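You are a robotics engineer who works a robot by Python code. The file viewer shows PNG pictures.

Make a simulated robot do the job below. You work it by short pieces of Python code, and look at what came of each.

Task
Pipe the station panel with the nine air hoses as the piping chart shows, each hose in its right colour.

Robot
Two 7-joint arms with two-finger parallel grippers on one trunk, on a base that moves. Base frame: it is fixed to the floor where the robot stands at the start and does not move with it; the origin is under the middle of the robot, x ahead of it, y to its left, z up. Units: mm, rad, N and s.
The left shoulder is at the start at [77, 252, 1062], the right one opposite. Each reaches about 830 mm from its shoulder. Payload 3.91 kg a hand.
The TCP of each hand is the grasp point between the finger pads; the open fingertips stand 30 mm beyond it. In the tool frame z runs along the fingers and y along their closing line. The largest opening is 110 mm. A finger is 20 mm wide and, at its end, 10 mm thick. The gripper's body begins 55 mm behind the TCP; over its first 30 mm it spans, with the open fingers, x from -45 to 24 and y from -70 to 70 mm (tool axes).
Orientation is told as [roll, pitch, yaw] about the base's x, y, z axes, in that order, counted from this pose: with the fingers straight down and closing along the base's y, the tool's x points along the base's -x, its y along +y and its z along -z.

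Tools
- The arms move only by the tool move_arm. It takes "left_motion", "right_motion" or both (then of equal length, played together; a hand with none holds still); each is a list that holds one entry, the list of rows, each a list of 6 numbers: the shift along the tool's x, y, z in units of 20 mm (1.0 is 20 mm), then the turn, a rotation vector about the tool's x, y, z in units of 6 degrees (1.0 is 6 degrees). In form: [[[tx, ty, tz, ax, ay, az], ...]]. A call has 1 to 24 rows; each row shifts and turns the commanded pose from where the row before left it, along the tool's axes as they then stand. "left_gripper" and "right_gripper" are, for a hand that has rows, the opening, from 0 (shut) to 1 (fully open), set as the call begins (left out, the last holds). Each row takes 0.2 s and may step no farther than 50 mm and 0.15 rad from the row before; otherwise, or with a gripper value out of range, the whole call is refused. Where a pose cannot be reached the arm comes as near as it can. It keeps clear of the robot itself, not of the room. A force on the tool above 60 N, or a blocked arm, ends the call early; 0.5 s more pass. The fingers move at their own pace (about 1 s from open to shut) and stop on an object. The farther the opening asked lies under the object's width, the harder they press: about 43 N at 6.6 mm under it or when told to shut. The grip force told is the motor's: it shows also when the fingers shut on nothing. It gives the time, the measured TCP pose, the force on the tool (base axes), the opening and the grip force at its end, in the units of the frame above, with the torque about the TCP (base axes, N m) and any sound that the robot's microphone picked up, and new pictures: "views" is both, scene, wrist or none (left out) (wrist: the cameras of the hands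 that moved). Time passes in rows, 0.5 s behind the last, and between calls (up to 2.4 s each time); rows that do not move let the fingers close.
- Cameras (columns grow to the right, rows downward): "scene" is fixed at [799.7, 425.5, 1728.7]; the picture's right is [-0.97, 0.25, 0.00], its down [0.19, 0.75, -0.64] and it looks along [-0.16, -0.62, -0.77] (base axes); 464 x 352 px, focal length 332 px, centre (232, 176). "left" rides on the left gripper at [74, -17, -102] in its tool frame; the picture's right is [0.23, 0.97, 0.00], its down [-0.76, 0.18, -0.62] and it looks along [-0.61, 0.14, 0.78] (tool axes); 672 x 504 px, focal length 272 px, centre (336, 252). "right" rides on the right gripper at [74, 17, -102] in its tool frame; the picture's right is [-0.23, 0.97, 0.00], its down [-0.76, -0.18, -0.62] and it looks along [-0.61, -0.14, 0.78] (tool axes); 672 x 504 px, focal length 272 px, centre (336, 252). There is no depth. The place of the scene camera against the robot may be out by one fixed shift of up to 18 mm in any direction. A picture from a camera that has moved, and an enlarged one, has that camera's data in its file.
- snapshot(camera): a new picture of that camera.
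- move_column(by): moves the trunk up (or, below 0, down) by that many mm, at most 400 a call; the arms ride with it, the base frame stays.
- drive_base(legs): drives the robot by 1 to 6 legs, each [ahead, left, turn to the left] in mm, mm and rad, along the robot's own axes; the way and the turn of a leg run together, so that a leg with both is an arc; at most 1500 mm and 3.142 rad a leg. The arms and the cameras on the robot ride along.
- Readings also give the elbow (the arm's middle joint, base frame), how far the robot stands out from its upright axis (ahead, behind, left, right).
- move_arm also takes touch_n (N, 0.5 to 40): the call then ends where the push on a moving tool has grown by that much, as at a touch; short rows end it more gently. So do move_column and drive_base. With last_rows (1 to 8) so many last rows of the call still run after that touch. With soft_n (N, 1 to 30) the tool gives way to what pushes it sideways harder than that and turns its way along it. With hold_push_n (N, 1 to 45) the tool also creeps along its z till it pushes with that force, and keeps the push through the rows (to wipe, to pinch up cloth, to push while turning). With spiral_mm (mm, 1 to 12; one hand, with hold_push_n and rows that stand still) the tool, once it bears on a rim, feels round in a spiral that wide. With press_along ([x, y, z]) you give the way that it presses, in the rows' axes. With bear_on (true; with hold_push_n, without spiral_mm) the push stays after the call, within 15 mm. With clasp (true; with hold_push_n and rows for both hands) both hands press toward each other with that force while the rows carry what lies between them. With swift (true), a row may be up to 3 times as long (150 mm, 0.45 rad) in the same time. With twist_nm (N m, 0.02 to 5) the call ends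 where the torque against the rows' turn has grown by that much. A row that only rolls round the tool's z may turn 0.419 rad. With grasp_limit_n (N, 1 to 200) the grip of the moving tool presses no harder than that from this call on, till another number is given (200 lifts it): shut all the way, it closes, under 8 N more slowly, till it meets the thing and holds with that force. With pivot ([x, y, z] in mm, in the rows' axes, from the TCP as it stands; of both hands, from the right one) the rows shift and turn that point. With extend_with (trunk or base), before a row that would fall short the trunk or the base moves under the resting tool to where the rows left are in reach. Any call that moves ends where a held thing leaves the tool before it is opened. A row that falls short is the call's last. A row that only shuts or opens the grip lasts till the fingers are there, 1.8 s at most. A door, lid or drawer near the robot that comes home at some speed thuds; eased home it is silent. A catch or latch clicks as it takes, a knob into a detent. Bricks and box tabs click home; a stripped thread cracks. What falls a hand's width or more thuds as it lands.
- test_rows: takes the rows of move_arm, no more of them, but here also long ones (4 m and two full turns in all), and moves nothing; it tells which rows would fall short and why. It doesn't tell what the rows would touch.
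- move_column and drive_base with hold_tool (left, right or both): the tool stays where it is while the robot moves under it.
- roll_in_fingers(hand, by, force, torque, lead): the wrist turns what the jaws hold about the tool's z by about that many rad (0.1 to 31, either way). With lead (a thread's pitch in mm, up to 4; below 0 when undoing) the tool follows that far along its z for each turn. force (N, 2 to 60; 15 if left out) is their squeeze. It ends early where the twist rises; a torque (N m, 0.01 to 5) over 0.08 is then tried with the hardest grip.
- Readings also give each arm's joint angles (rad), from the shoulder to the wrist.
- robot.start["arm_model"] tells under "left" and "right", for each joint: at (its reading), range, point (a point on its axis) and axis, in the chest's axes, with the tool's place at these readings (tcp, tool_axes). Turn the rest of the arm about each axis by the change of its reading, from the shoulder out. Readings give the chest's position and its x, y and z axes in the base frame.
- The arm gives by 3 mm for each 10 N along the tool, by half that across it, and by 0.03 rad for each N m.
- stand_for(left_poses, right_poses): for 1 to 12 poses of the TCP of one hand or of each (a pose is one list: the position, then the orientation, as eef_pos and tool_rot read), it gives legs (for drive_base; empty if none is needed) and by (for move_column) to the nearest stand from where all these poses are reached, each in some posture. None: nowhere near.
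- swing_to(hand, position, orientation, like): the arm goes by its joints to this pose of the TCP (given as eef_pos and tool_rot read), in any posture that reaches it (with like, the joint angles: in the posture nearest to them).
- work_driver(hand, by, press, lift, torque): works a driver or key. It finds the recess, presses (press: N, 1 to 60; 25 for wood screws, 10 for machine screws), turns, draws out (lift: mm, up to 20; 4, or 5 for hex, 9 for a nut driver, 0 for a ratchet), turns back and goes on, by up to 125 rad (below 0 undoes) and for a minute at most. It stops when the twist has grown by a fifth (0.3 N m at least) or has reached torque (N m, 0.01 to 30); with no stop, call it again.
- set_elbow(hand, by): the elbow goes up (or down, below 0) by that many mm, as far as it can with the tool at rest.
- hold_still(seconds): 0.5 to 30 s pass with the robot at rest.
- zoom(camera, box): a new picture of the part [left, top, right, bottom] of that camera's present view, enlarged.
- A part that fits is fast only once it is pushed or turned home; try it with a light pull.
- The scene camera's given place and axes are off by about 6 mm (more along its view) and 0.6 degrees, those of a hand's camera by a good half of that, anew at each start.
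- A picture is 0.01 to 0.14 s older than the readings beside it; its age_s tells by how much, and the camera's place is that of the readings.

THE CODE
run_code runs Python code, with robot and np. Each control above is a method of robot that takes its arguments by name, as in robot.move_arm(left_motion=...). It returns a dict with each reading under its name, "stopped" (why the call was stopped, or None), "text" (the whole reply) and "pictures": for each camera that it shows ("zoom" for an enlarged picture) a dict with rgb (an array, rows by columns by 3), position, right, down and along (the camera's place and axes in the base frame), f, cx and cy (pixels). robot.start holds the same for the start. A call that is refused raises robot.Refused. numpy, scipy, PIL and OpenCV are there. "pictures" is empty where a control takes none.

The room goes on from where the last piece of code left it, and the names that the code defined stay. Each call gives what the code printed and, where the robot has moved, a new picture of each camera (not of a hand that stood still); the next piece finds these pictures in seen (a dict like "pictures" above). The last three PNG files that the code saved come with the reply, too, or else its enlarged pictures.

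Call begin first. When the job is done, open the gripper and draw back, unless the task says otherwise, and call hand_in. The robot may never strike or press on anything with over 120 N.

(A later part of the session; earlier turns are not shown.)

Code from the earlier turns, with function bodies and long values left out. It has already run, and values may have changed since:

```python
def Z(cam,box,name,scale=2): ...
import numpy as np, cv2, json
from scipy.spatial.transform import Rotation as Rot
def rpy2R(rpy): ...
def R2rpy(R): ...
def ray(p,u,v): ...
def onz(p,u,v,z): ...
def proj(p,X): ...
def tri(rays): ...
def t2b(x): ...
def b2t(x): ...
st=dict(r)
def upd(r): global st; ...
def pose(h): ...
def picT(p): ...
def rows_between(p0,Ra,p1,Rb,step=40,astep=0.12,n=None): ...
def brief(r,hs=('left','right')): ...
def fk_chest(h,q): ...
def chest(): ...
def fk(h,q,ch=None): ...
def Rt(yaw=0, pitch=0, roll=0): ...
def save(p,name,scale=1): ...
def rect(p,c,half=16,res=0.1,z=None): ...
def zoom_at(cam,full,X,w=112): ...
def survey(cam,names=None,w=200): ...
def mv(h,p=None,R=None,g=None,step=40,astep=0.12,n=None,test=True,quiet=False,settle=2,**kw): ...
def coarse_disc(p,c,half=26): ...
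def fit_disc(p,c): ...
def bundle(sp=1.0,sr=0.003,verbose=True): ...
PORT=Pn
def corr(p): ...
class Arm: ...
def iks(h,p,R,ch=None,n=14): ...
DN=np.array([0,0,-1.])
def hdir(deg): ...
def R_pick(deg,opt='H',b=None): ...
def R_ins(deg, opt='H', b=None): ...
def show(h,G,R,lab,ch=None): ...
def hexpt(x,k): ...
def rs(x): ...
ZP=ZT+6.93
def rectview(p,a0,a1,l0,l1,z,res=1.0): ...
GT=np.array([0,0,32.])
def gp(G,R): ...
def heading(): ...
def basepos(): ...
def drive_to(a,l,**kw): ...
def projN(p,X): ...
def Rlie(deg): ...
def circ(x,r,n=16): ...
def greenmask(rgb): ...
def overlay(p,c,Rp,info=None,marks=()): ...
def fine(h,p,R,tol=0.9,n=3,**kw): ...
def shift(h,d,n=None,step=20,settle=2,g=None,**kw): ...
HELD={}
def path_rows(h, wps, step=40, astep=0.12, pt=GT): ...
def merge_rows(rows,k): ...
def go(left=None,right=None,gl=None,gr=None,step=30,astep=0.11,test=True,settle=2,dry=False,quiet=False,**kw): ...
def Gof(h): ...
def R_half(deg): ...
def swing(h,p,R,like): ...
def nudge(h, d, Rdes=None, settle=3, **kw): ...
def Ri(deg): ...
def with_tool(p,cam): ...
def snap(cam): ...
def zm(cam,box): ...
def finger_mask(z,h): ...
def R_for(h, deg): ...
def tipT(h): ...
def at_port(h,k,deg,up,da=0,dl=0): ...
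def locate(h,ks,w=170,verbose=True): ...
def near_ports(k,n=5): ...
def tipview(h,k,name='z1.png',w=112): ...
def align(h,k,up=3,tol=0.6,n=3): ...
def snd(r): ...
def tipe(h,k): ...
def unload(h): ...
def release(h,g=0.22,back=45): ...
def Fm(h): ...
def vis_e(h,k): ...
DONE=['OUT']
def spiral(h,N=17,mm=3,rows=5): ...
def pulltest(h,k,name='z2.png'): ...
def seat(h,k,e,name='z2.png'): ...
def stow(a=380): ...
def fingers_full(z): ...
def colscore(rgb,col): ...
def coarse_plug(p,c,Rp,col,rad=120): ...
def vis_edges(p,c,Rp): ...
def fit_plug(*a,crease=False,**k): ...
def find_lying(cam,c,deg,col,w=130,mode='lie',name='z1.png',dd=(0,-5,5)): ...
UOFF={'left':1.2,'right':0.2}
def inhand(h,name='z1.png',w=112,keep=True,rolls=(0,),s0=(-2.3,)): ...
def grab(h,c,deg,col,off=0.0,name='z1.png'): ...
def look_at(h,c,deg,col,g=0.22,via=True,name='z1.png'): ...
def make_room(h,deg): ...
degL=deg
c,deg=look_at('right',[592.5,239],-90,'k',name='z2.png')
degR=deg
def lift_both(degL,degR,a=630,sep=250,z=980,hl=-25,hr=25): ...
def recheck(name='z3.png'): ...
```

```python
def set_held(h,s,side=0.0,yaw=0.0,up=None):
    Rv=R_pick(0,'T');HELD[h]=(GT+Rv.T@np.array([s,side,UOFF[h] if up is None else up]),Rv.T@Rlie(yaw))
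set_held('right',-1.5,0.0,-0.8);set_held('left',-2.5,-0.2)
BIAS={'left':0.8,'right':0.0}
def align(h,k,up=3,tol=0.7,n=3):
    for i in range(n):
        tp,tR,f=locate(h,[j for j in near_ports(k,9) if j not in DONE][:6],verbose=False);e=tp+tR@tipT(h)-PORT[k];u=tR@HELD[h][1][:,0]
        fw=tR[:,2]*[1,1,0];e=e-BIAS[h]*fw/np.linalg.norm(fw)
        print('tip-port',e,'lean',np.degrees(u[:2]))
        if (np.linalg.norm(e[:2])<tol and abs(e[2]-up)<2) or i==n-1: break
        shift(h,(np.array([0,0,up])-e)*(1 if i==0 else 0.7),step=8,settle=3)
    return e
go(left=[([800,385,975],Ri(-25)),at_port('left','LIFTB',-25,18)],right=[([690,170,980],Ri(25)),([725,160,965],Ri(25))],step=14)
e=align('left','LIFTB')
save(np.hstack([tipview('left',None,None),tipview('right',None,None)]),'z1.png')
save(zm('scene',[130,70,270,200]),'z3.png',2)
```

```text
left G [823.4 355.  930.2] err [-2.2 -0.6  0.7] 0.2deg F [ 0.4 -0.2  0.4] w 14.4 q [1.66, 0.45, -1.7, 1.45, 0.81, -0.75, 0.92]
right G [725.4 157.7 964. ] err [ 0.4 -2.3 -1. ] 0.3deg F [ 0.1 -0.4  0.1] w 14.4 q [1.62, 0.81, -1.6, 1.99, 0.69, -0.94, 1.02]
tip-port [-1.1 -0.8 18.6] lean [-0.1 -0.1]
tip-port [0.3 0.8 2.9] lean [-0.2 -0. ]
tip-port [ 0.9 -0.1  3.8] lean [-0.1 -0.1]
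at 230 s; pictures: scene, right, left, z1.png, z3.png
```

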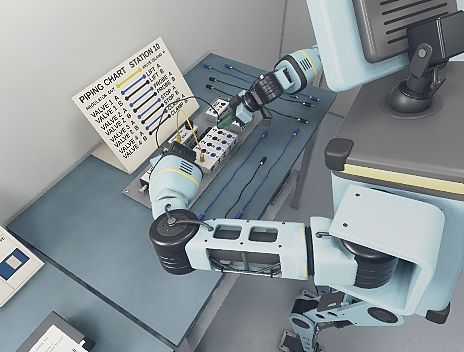

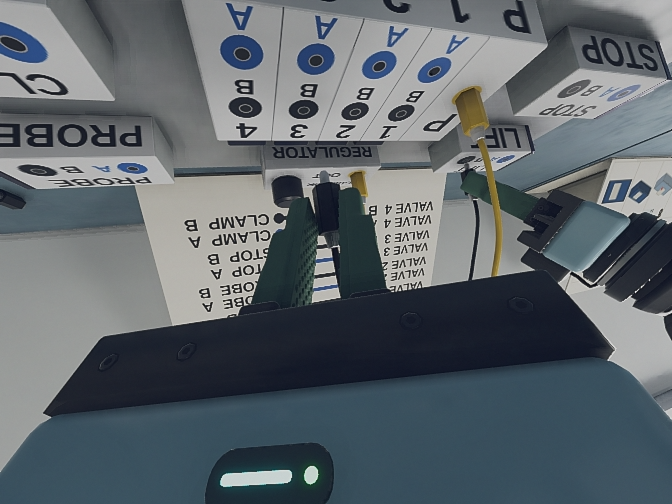

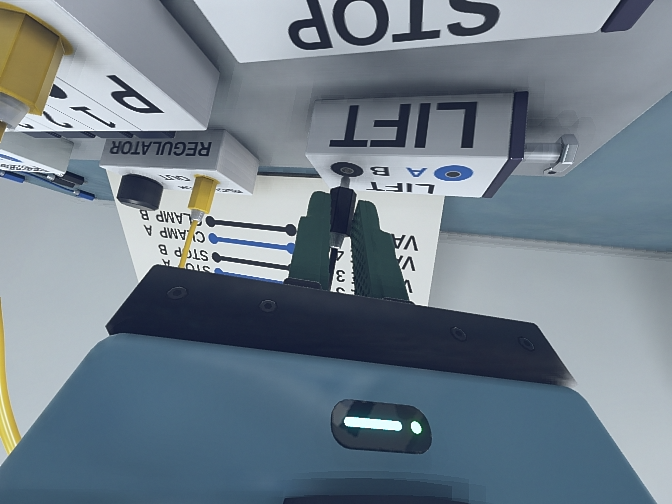

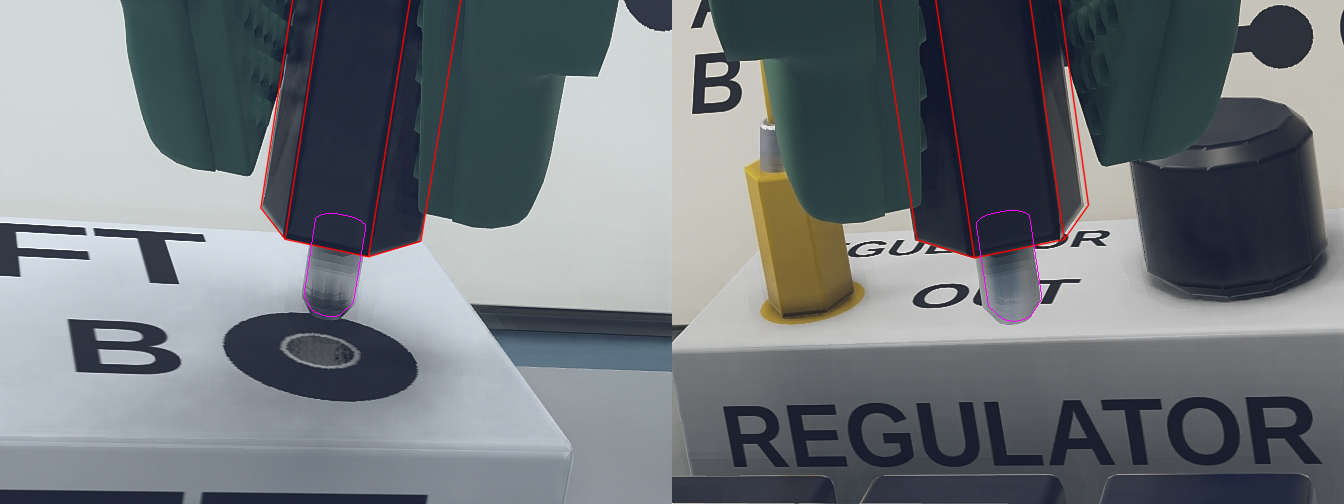

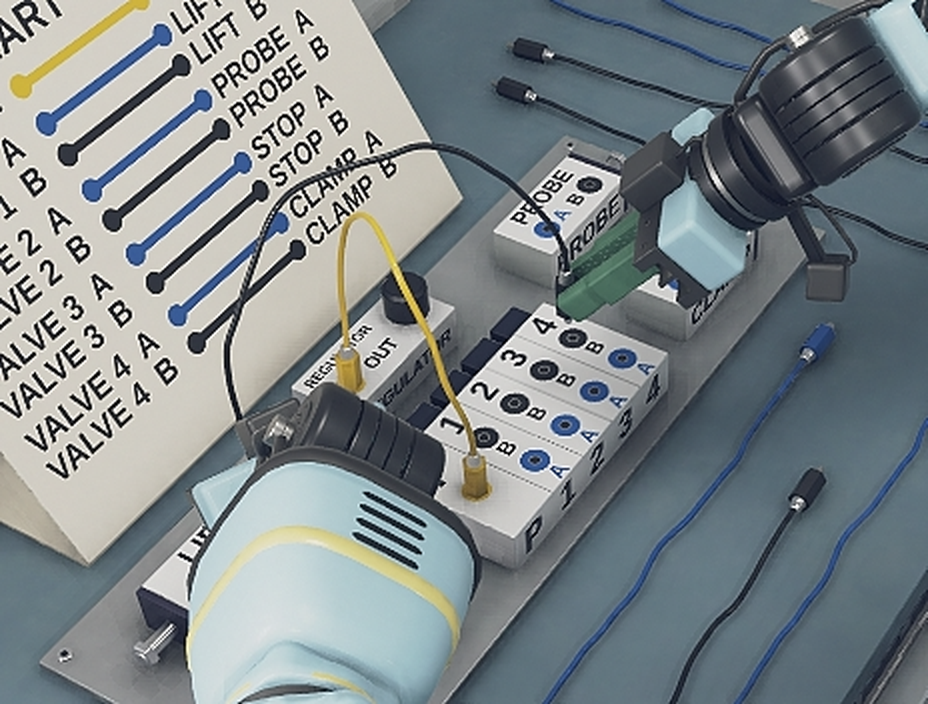

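```python
seat('left','LIFTB',e)
release('left')
go(left=[([720,440,985],Ri(-25)),([640,450,1000],Ri(-25))],step=20,quiet=True)
go(right=[([735,215,950],Ri(28)),at_port('right','V1B',28,18)],step=12)
e=align('right','V1B');tipview('right',None,'z1.png')
save(zm('scene',[130,70,270,200]),'z3.png',2)
```

```text
['the left tool went since the first touch: [-0.7, 1.4, -7.5]'] ['heard: snap'] stopped in row 5 (left hand): it sank and bears again, or is held from
pushed [ 0.9 -0.5 -8.8]
pulled [ 0.5 -0.6 -8.7] [-2.6 -1.9 -3.1]
unloaded [-1.4 -0.6 -0.8]
opened 24.5 [ 0.4 -0.2  0.3]
back [794.1 367.6 932.9] [0.9 1.  0. ] None []
right G [746.9 230.2 930.1] err [-0.  -0.1 -0.5] 0.2deg F [-0.5 -0.2  0.3] w 14.4 q [1.57, 0.58, -1.61, 1.79, 0.63, -0.92, 1.02]
tip-port [ 0.3 -0.2 18.4] lean [0. 0.]
tip-port [1.1 0.4 3.5] lean [ 0.1 -0.1]
tip-port [-0.7 -0.4  3.5] lean [ 0.1 -0. ]
at 253 s; pictures: scene, right, left, z2.png, z1.png, z3.png
```

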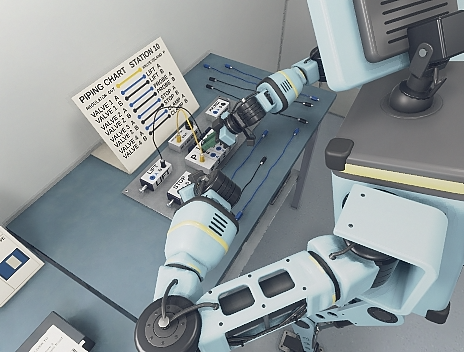

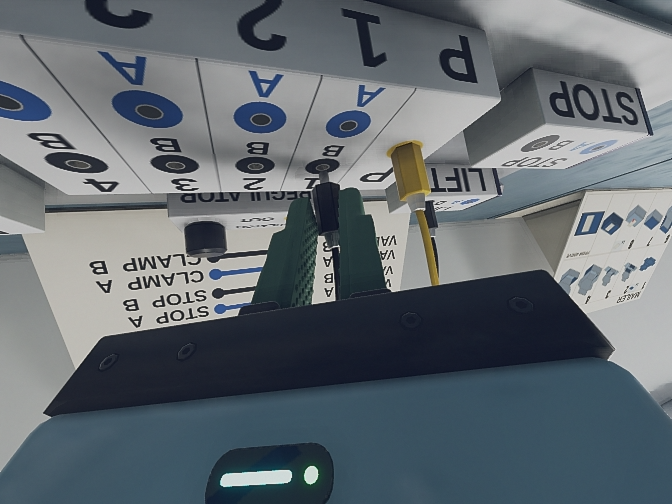

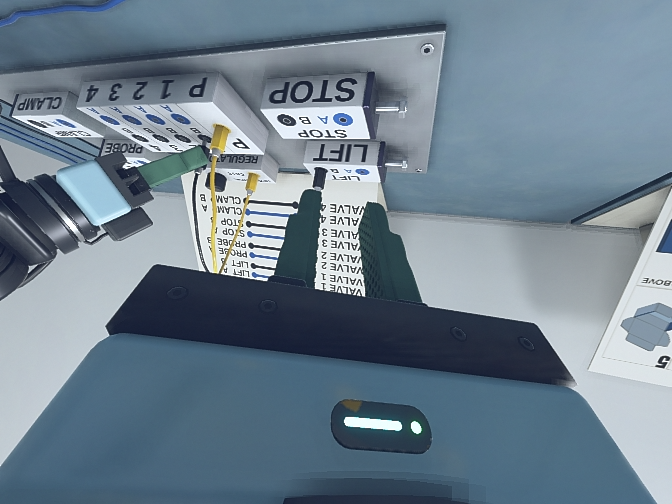

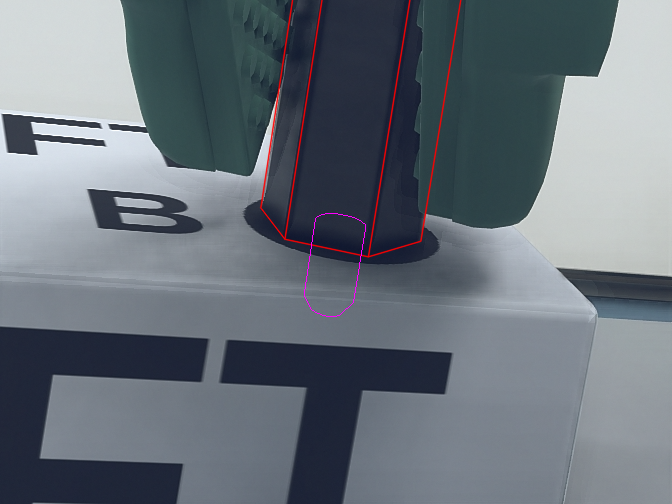

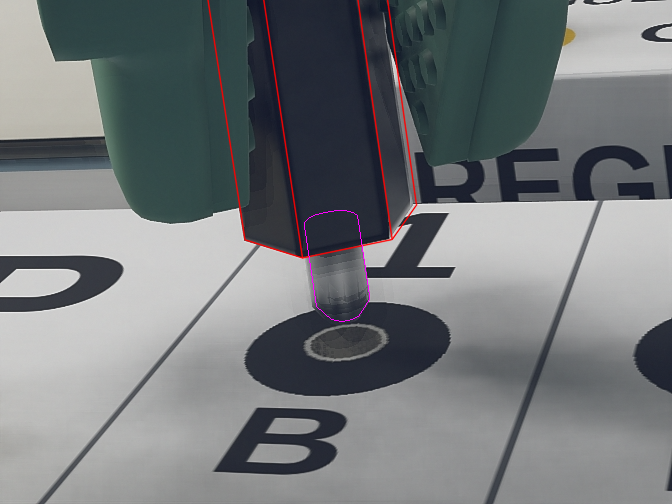

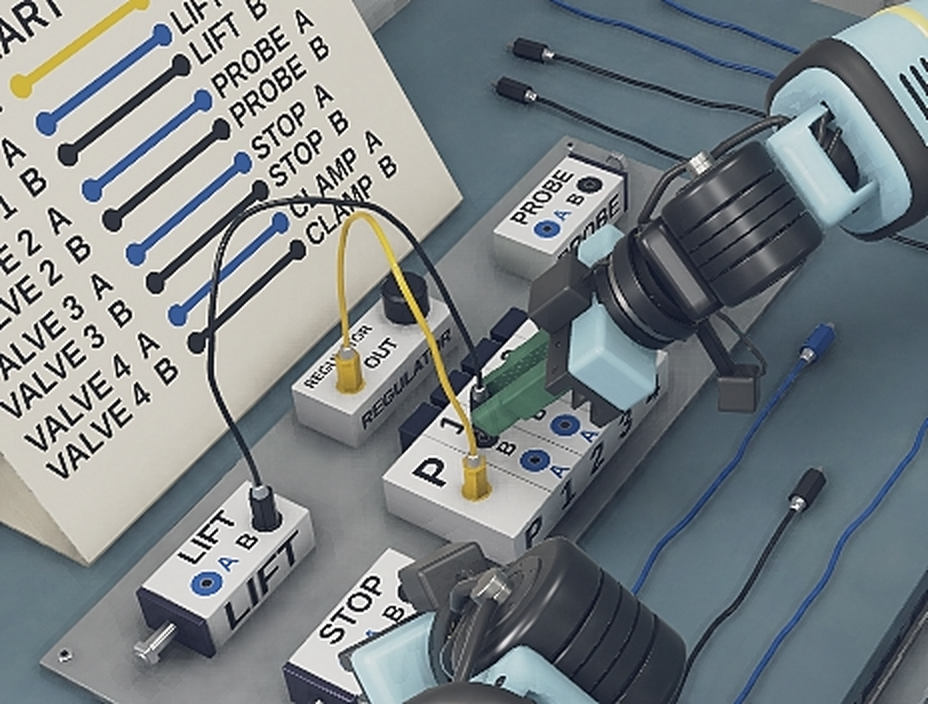

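```python
seat('right','V1B',e)
release('right')
go(right=[([640,150,990],Ri(28))],step=20,quiet=True)
save(zm('scene',[130,70,270,200]),'z3.png',2)
stow()
drive_to(150,355)
c,deg=look_at('left',[552.5,577],90,'k')
```

```text
['the right tool went since the first touch: [-1.0, 0.5, -6.5]'] ['heard: snap'] stopped in row 5 (right hand): it sank and bears again, or is held fro
pushed [-0.1 -0.1 -8.4]
pulled [-0.2 -0.1 -8.4] [-0.8  0.6 -5.5]
unloaded [-0.1 -0.2  2.3]
opened 24.4 [ 0.7  0.4 -0.9]
back [716.6 212.4 934.7] [ 0.2 -0.4 -0.3] None []
base [146.8 356.2] 0.002 stop None
plug [554.7 576.4 856.7] deg 90.4 {'n': 42, 'rms': 0.4, 'inl': 0.79}
at 279 s; pictures: scene, right, left, z2.png, z3.png, z1.png
```

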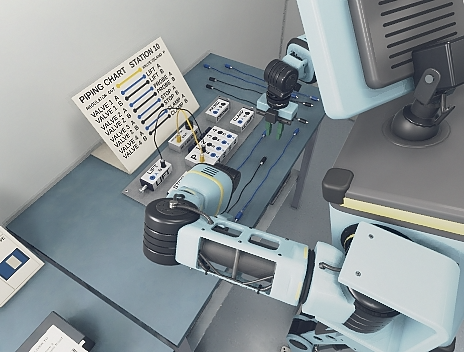

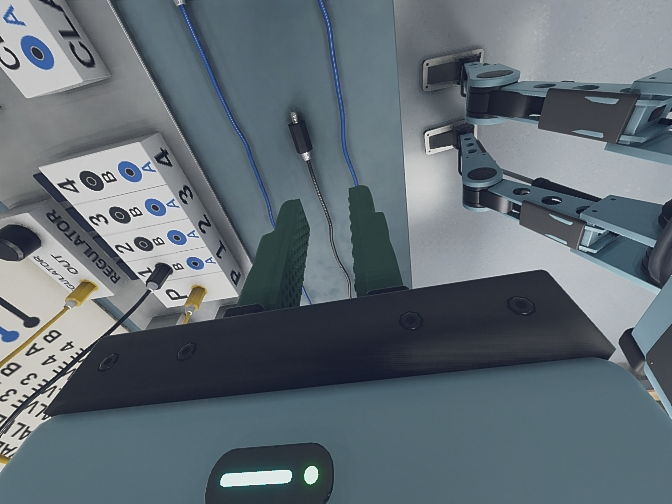

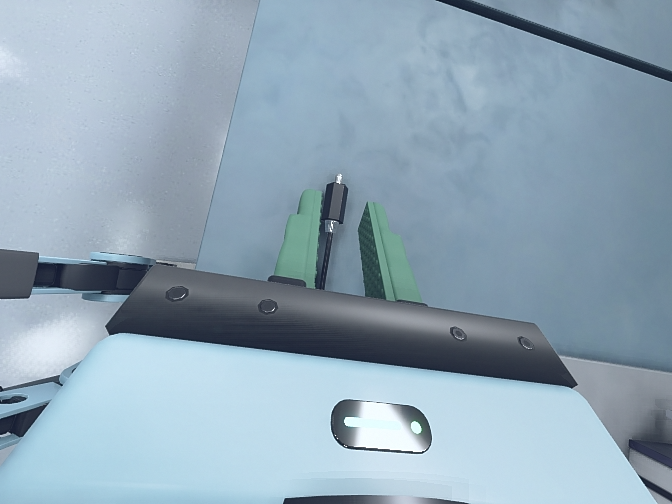

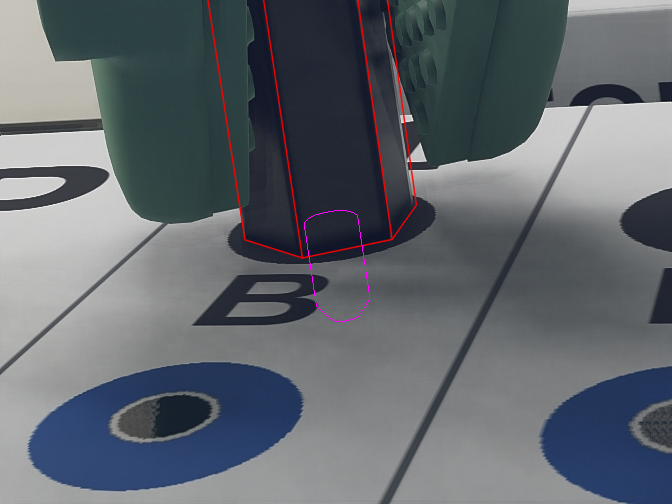

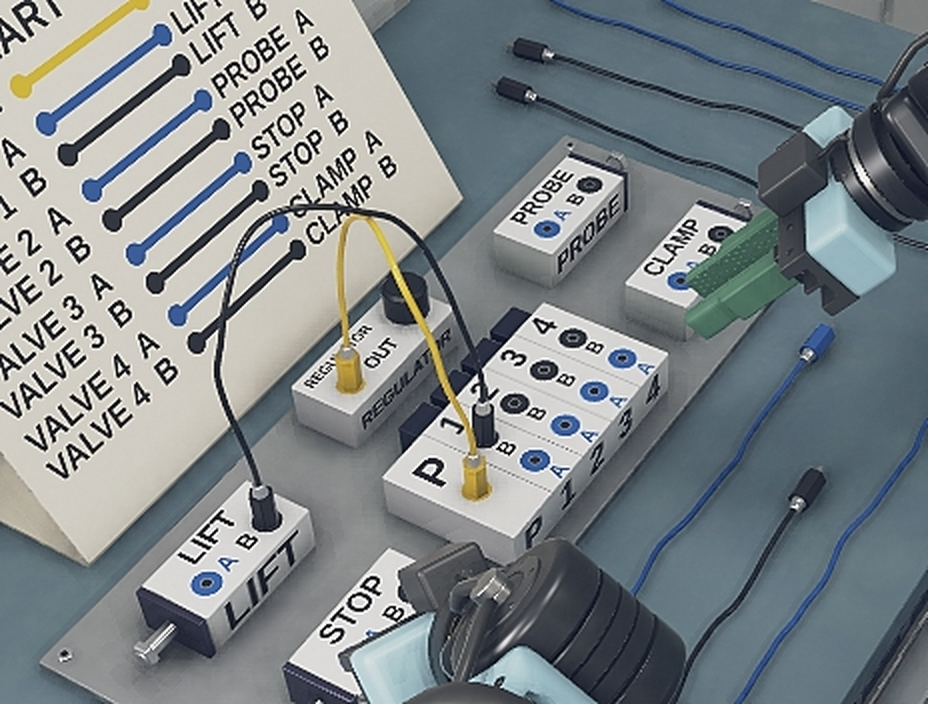

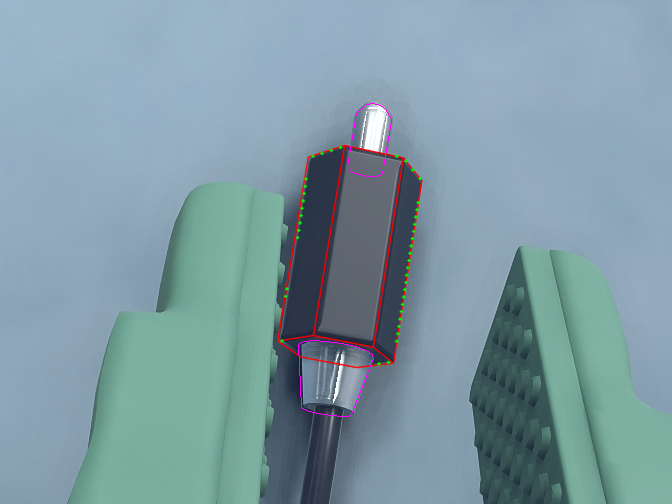

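```python
_grab0=grab
def grab(h,*a,**k):
    _grab0(h,*a,**k);Rv=R_pick(0,'T');c=Rv@(HELD[h][0]-GT);u=Rv@HELD[h][1][:,0]
    if st[h+'_gripper_width']>13.6: set_held(h,c[0],np.clip(c[1],-0.3,0.3),0.25*np.degrees(np.arctan2(u[1],u[0])))
grab('left',c,deg,'k',name='z1.png');degL=deg
make_room('left',deg)
c,deg=look_at('right',[558,135],-90,'k',name=None)
grab('right',c,deg,'k',name='z2.png');degR=deg
```

```text
plug [553.9 577.4 856.7] deg 90.4 {'n': 45, 'rms': 0.64, 'inl': 0.84}
  offset [-1.7  1.   0. ]
plug [553.1 577.1 856.7] deg 90.5 {'n': 52, 'rms': 0.7, 'inl': 0.92}
  offset [-0.1 -0.1  0. ]
corner z 851.0 F [ 0.6  0.1 -0.7] stopped in row 15 (left hand): the force on the tool changed
width 14.2 grip 43.2 F [1.1 0.2 0.6]
left held along/side [-1.5  0. ] yaw 0.3 roll 0 {'n': 75, 'rms': 0.87, 'inl': 0.6}
plug [559.5 136.7 856.7] deg -89.3 {'n': 46, 'rms': 0.74, 'inl': 0.93}
plug [559.1 136.9 856.7] deg -87.9 {'n': 50, 'rms': 0.52, 'inl': 0.86}
  offset [-1.2 -0.2  0. ]
plug [558.8 137.5 856.7] deg -88.7 {'n': 63, 'rms': 0.53, 'inl': 0.9}
  offset [ 0. -0.  0.]
corner z 850.6 F [0.7 0.4 0.5] stopped in row 15 (right hand): the force on the tool change
width 14.4 grip 43.2 F [ 0.4 -0.1  0.5]
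right held along/side [-2.7  0.3] yaw -0.0 roll 0 {'n': 86, 'rms': 1.45, 'inl': 0.59}
at 299 s; pictures: scene, right, left, z1.png, z2.png
```

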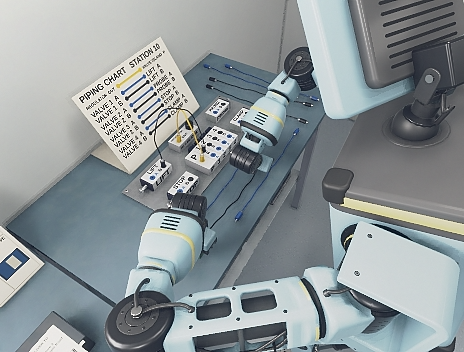

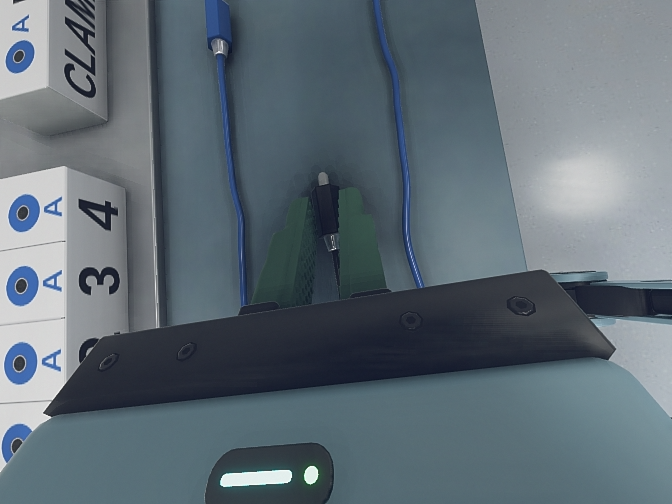

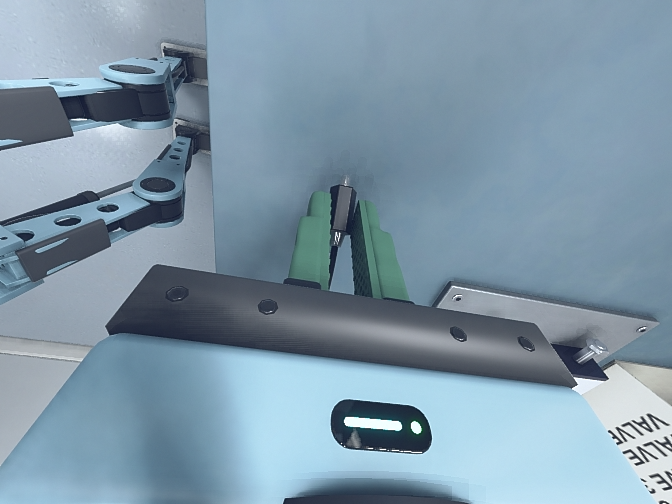

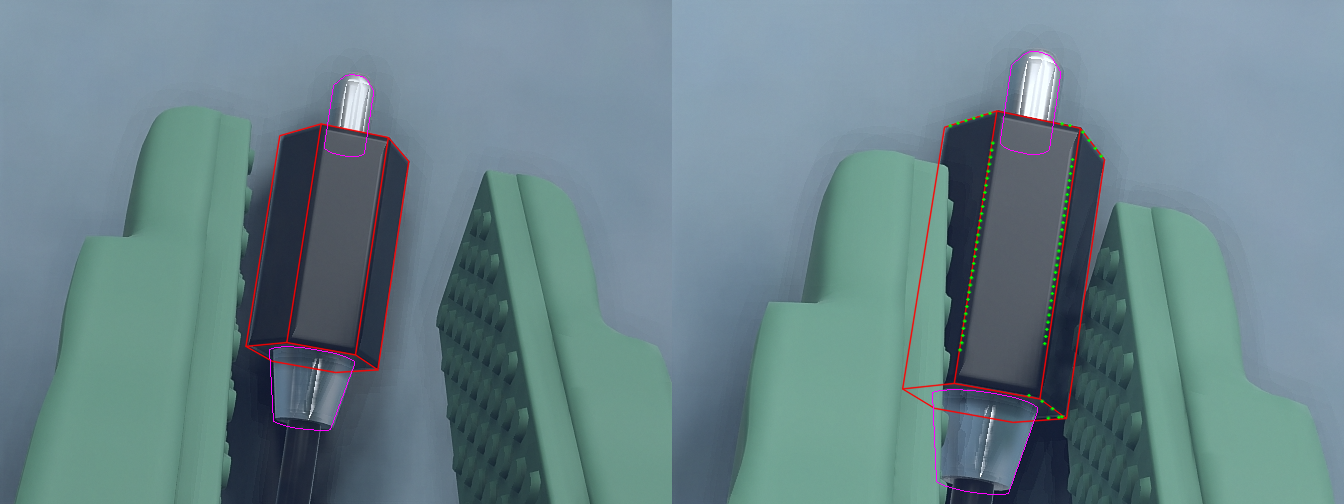

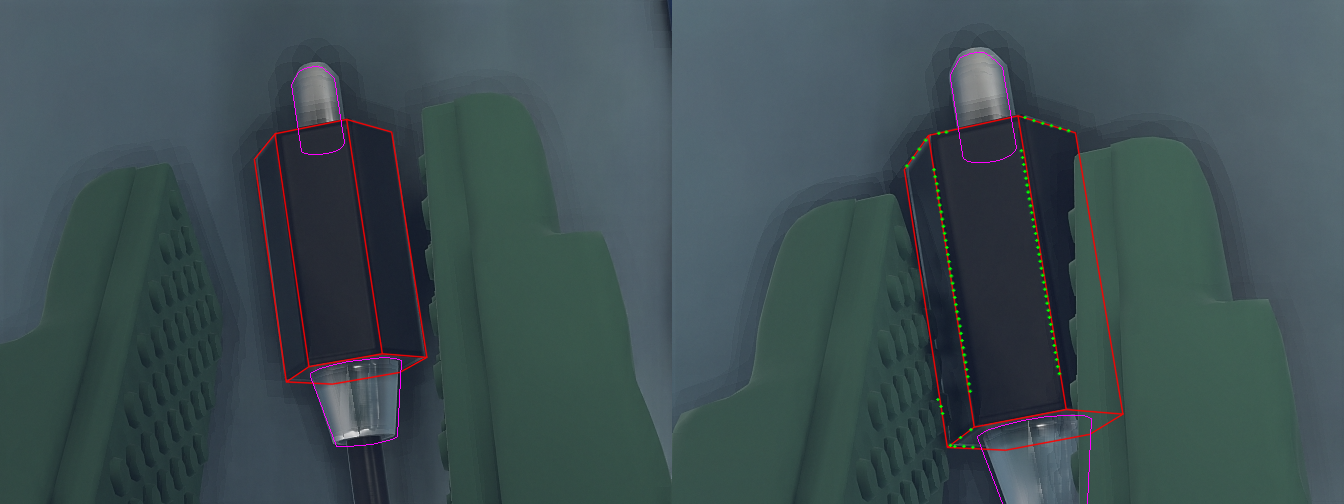

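```python
lift_both(degL,degR,hl=-15,hr=20)
drive_to(160,60)
go(right=[([790,-35,970],Ri(20)),at_port('right','PROBEB',20,18)],left=[([680,180,980],Ri(-8)),([705,185,965],Ri(-3))],step=14)
e=align('right','PROBEB')
save(np.hstack([tipview('left',None,None),tipview('right',None,None)]),'z1.png')
save(zm('scene',[130,70,270,200]),'z3.png',2)
```

```text
left G [629.  480.5 979.2] err [-1.  -0.9 -0.8] 0.4deg F [0.  0.3 0.4] w 14.2 q [1.65, 0.78, -1.66, 2.26, 0.55, -1.28, 1.39]
right G [629.6 230.  980.2] err [-0.4 -1.4  0.2] 0.3deg F [-0.3 -0.6 -0.2] w 14.4 q [1.59, 0.85, -1.59, 2.27, 0.56, -1.2, 1.25]
base [159.1  69.2] 0.001 stop None
left G [704.3 186.  966.1] err [-0.7  1.   1.1] 0.3deg F [-0.4 -0.4  0.5] w 14.2 q [1.62, 0.62, -1.64, 2.01, 0.54, -1.35, 1.48]
right G [819.3 -23.  930.5] err [-0.   0.4  0.8] 0.2deg F [0.6 0.7 0.4] w 14.4 q [1.58, 0.5, -1.59, 1.49, 0.73, -0.85, 0.94]
tip-port [-0.2  0.7 19.1] lean [ 0.1 -0.1]
tip-port [0.5 1.4 2.6] lean [ 0.  -0.1]
tip-port [0.5 1.2 2.7] lean [-0.  -0.1]
at 316 s; pictures: scene, right, left, z1.png, z3.png
```

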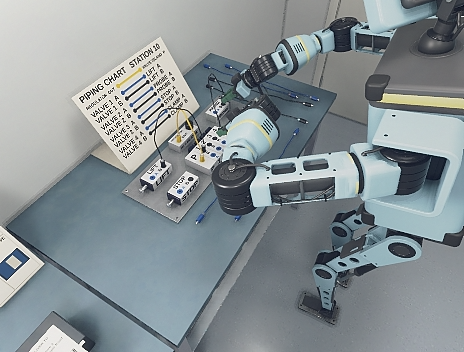

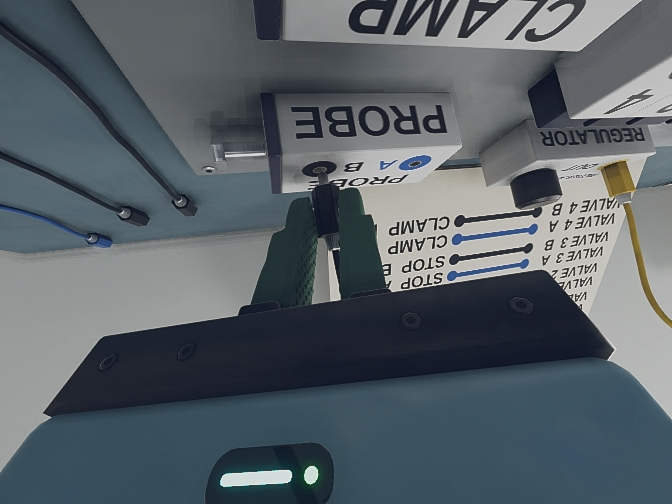

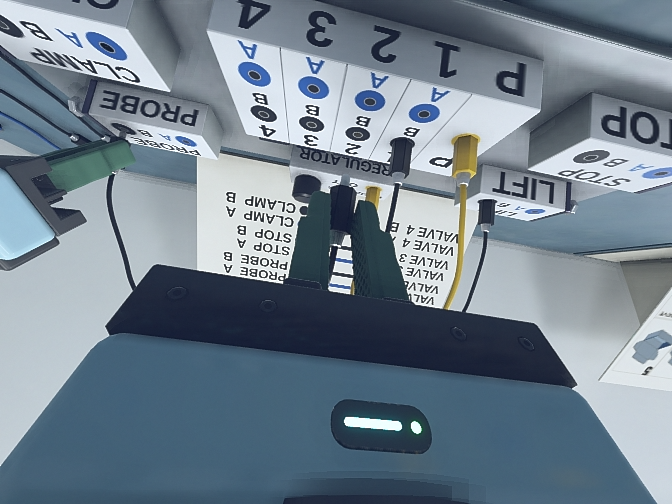

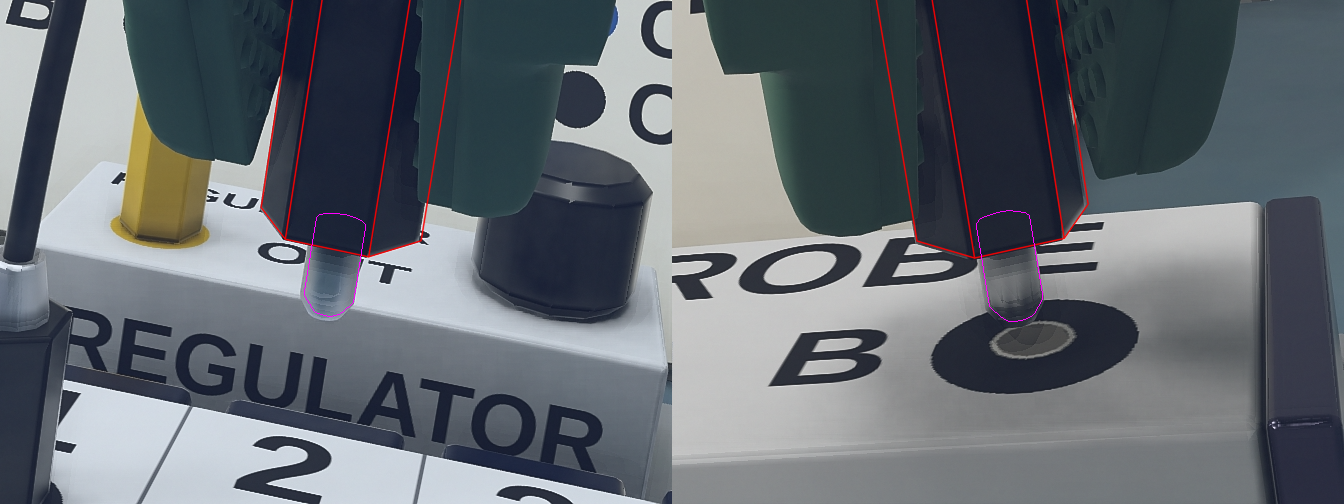

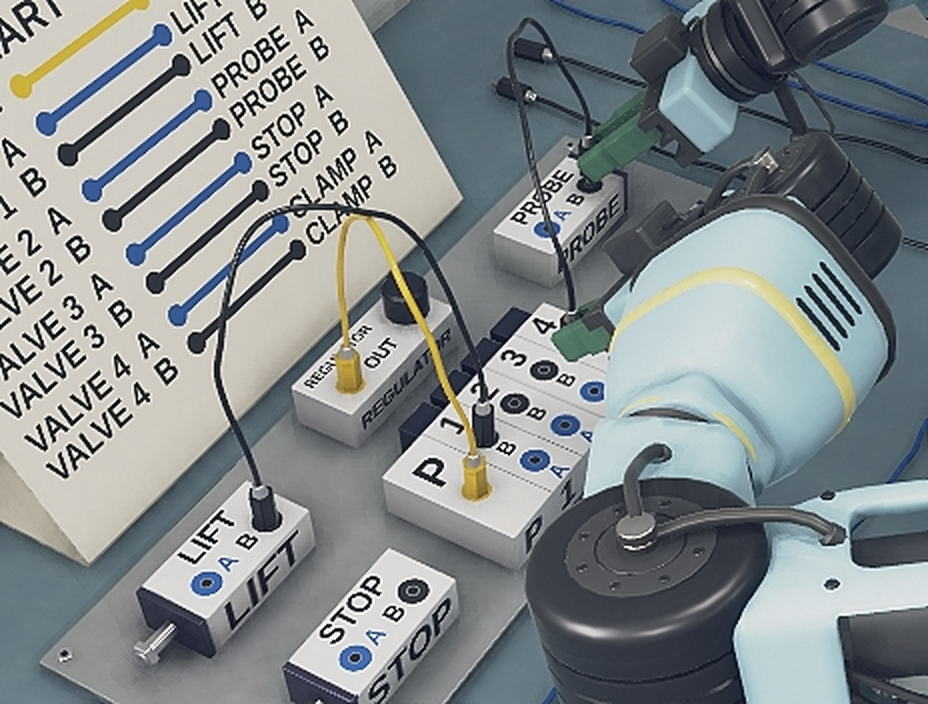

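```python
def seat(h,k,e,name='z2.png'):
    if np.linalg.norm(e[:2])>0.7: shift(h,[-0.7*e[0],-0.7*e[1],-0.5],n=1,settle=2)
    r=shift(h,[0,0,-e[2]-4],n=7,settle=0,touch_n=3)
    r=spiral(h);heard=any('snap' in s for s in snd(r));print([l for l in r['text'].split('\n') if 'went since' in l],snd(r),str(r['stopped'])[:70])
    e=vis_e(h,k);print('pushed',e)
    if not heard: tipview(h,k,name);raise RuntimeError('no snap')
    pulltest(h,k,name)
seat('right','PROBEB',e)
release('right')
go(right=[([720,-70,985],Ri(22)),([640,-110,1000],Ri(25))],step=20,quiet=True)
go(left=[at_port('left','V2B',0,20,da=-20),at_port('left','V2B',0,16)],step=12)
e=align('left','V2B');tipview('left',None,'z1.png');
```

```text
['the right tool went since the first touch: [-0.2, 0.2, -5.9]'] ['heard: snap'] stopped in row 5 (right hand): it sank and bears again, or is held fro
pushed [ 1.4  0.4 -9.2]
pulled [ 1.5  0.3 -9.2] [-0.9 -0.3 -3.9]
unloaded [0.5 1.3 1.1]
opened 24.2 [-0.3  0.6  0.3]
back [788.6 -32.4 932.7] [-0.2 -0.6  0.1] None []
left G [745.8 193.6 925.3] err [-1.7 -0.7 -3.4] 0.6deg F [-0.2 -0.1 -0.2] w 14.2 q [1.58, 0.57, -1.65, 1.82, 0.5, -1.24, 1.48]
tip-port [-1.  -0.8 14.5] lean [ 0.1 -0.3]
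tip-port [0.8 0.5 3.3] lean [-0.  -0.4]
tip-port [-0.2 -0.   3.3] lean [ 0.  -0.4]
at 338 s; pictures: scene, right, left, z2.png, z1.png
```

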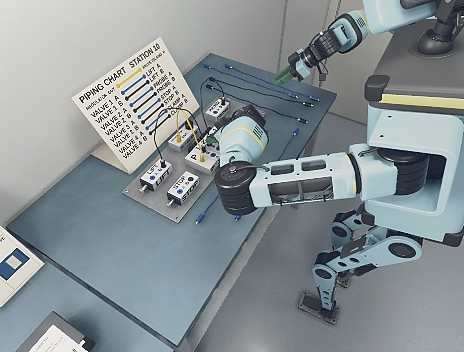

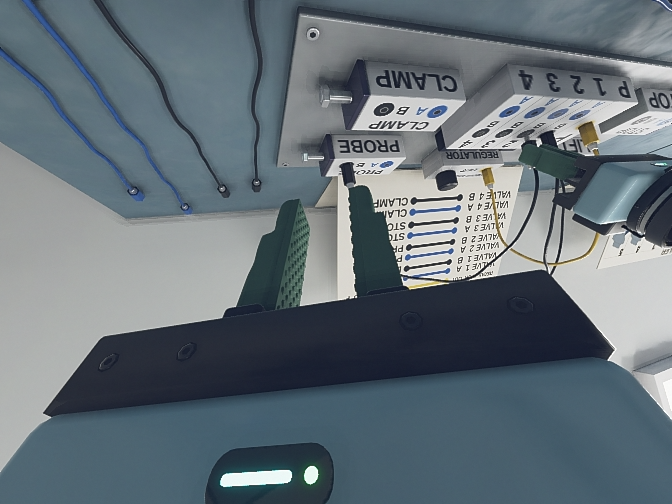

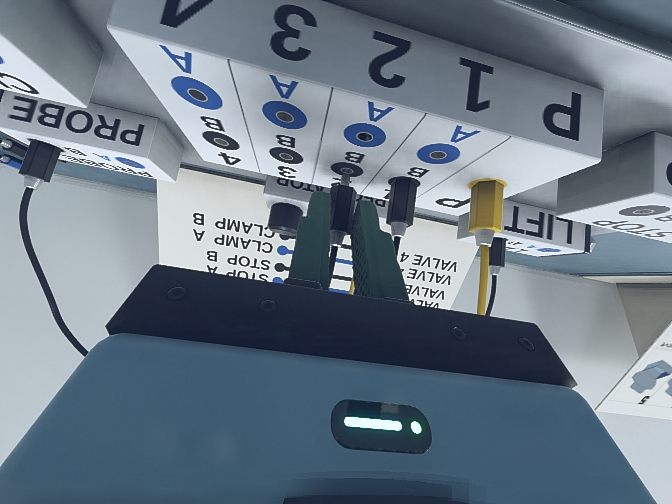

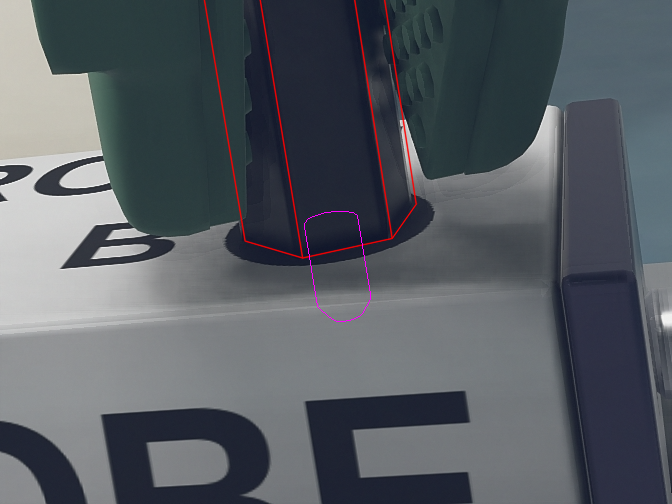

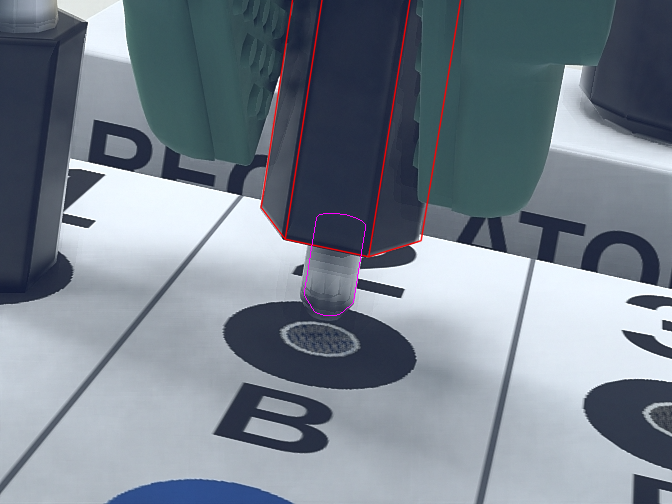

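```python
seat('left','V2B',e)
release('left')
go(left=[([635,220,985],Ri(-10))],step=20,quiet=True)
stow()
save(zm('scene',[130,70,270,200]),'z3.png',2)
drive_to(160,230)
c,deg=look_at('left',[619.8,452],90,'b')
```

```text
['the left tool went since the first touch: [-1.1, 1.0, -7.0]'] ['heard: snap'] stopped in row 5 (left hand): it sank and bears again, or is held from
pushed [ 1.1 -0.  -8.6]
pulled [ 1.1  0.  -8.6] [-1.7 -2.  -4.6]
unloaded [-0.5  0.7  1.9]
opened 24.4 [ 0.1 -0.1  0.1]
back [713.6 192.3 932.1] [-0.3  0.3 -1.4] None []
base [160.4 229.5] 0.001 stop None
plug [618.5 450.1 856.7] deg 88.9 {'n': 44, 'rms': 0.54, 'inl': 0.98}
at 361 s; pictures: scene, right, left, z2.png, z3.png, z1.png
```

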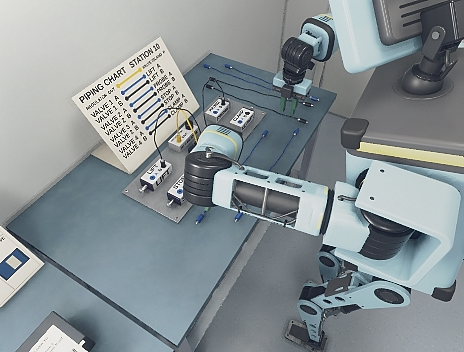

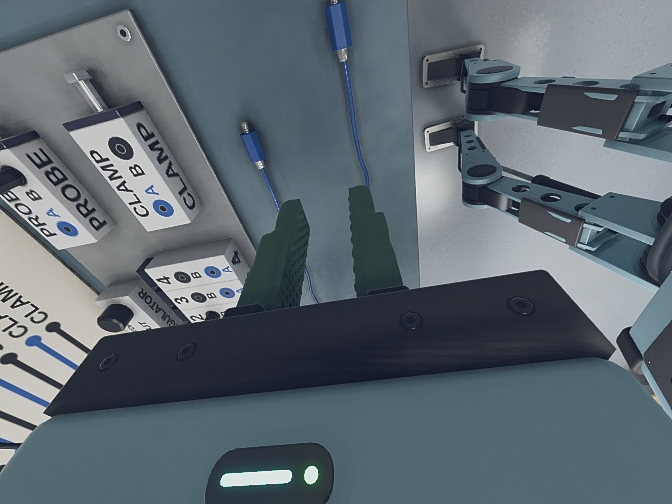

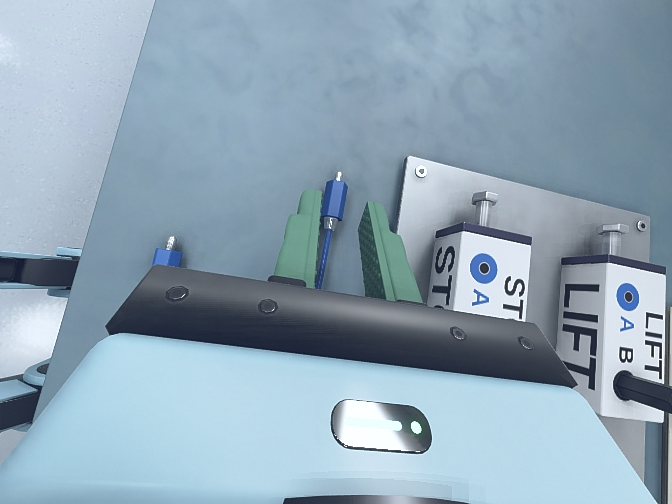

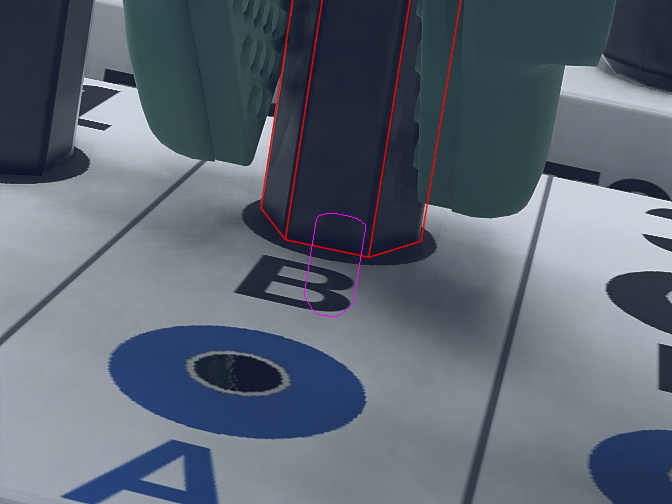

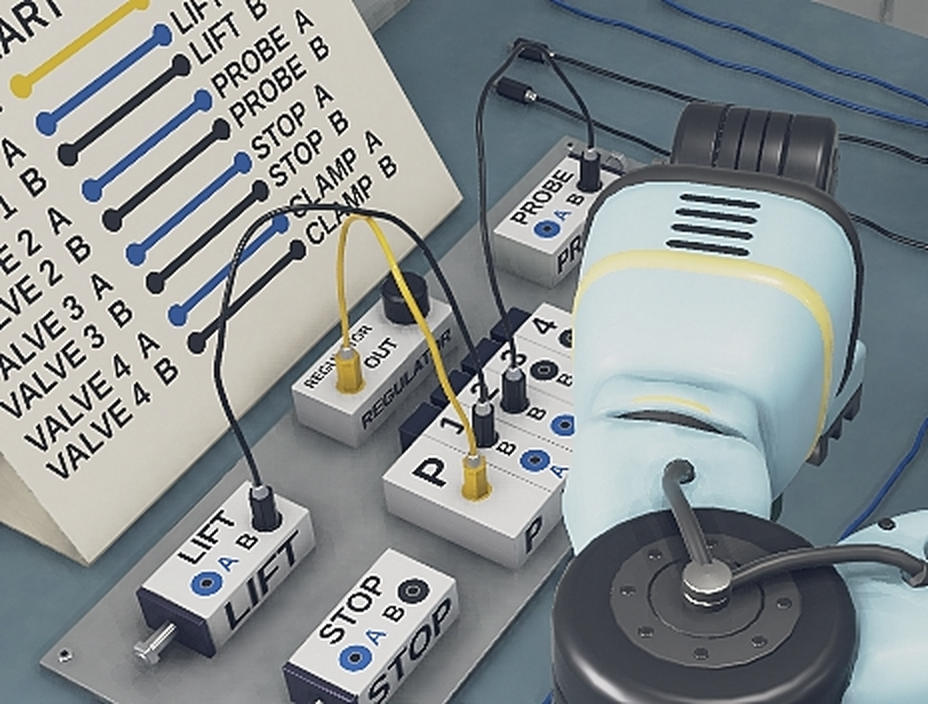

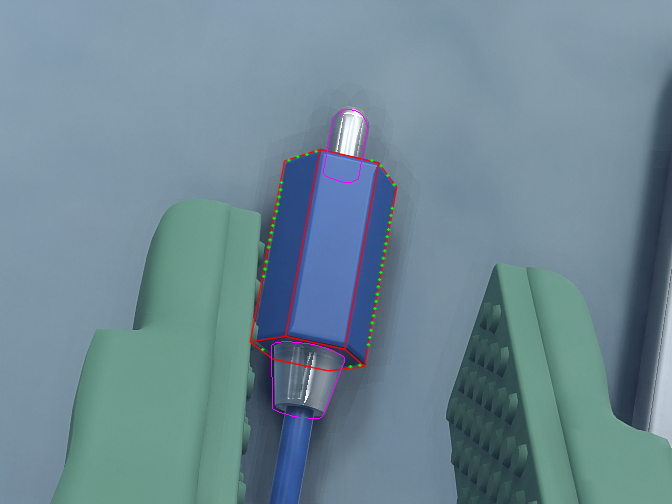

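```python
grab('left',c,deg,'b',name='z1.png');degL=deg
make_room('left',deg)
c,deg=look_at('right',[615.4,8],-90,'b',name=None)
grab('right',c,deg,'b',name='z2.png');degR=deg
```

```text
plug [620.5 450.1 856.7] deg 89.3 {'n': 58, 'rms': 0.73, 'inl': 0.86}
  offset [ 2.1 -3.   0. ]
plug [620.9 449.4 856.7] deg 89.0 {'n': 55, 'rms': 0.61, 'inl': 0.93}
  offset [-0.3 -0.6  0. ]
corner z 851.0 F [0.5 0.2 0.5] stopped in row 14 (left hand): the force on the tool changed
width 14.3 grip 43.1 F [ 1.6  0.3 -0.2]
left held along/side [-3.5 -0.1] yaw -0.2 roll 0 {'n': 80, 'rms': 0.3, 'inl': 0.97}
plug [613.8  13.5 856.7] deg -90.6 {'n': 48, 'rms': 0.03, 'inl': 1.0}
plug [614.8  12.5 856.7] deg -90.3 {'n': 64, 'rms': 0.25, 'inl': 1.0}
  offset [ 1.7 -2.6  0. ]
plug [613.8  11.5 856.7] deg -90.5 {'n': 64, 'rms': 0.01, 'inl': 1.0}
  offset [0.2 0.6 0. ]
corner z 850.4 F [-0.6 -0.1  0.1] stopped in row 14 (right hand): the force on the tool change
width 14.4 grip 43.1 F [-0.1 -0.1  0.3]
right held along/side [-2.  -0.1] yaw -0.9 roll 0 {'n': 87, 'rms': 0.63, 'inl': 0.89}
at 382 s; pictures: scene, right, left, z1.png, z2.png
```

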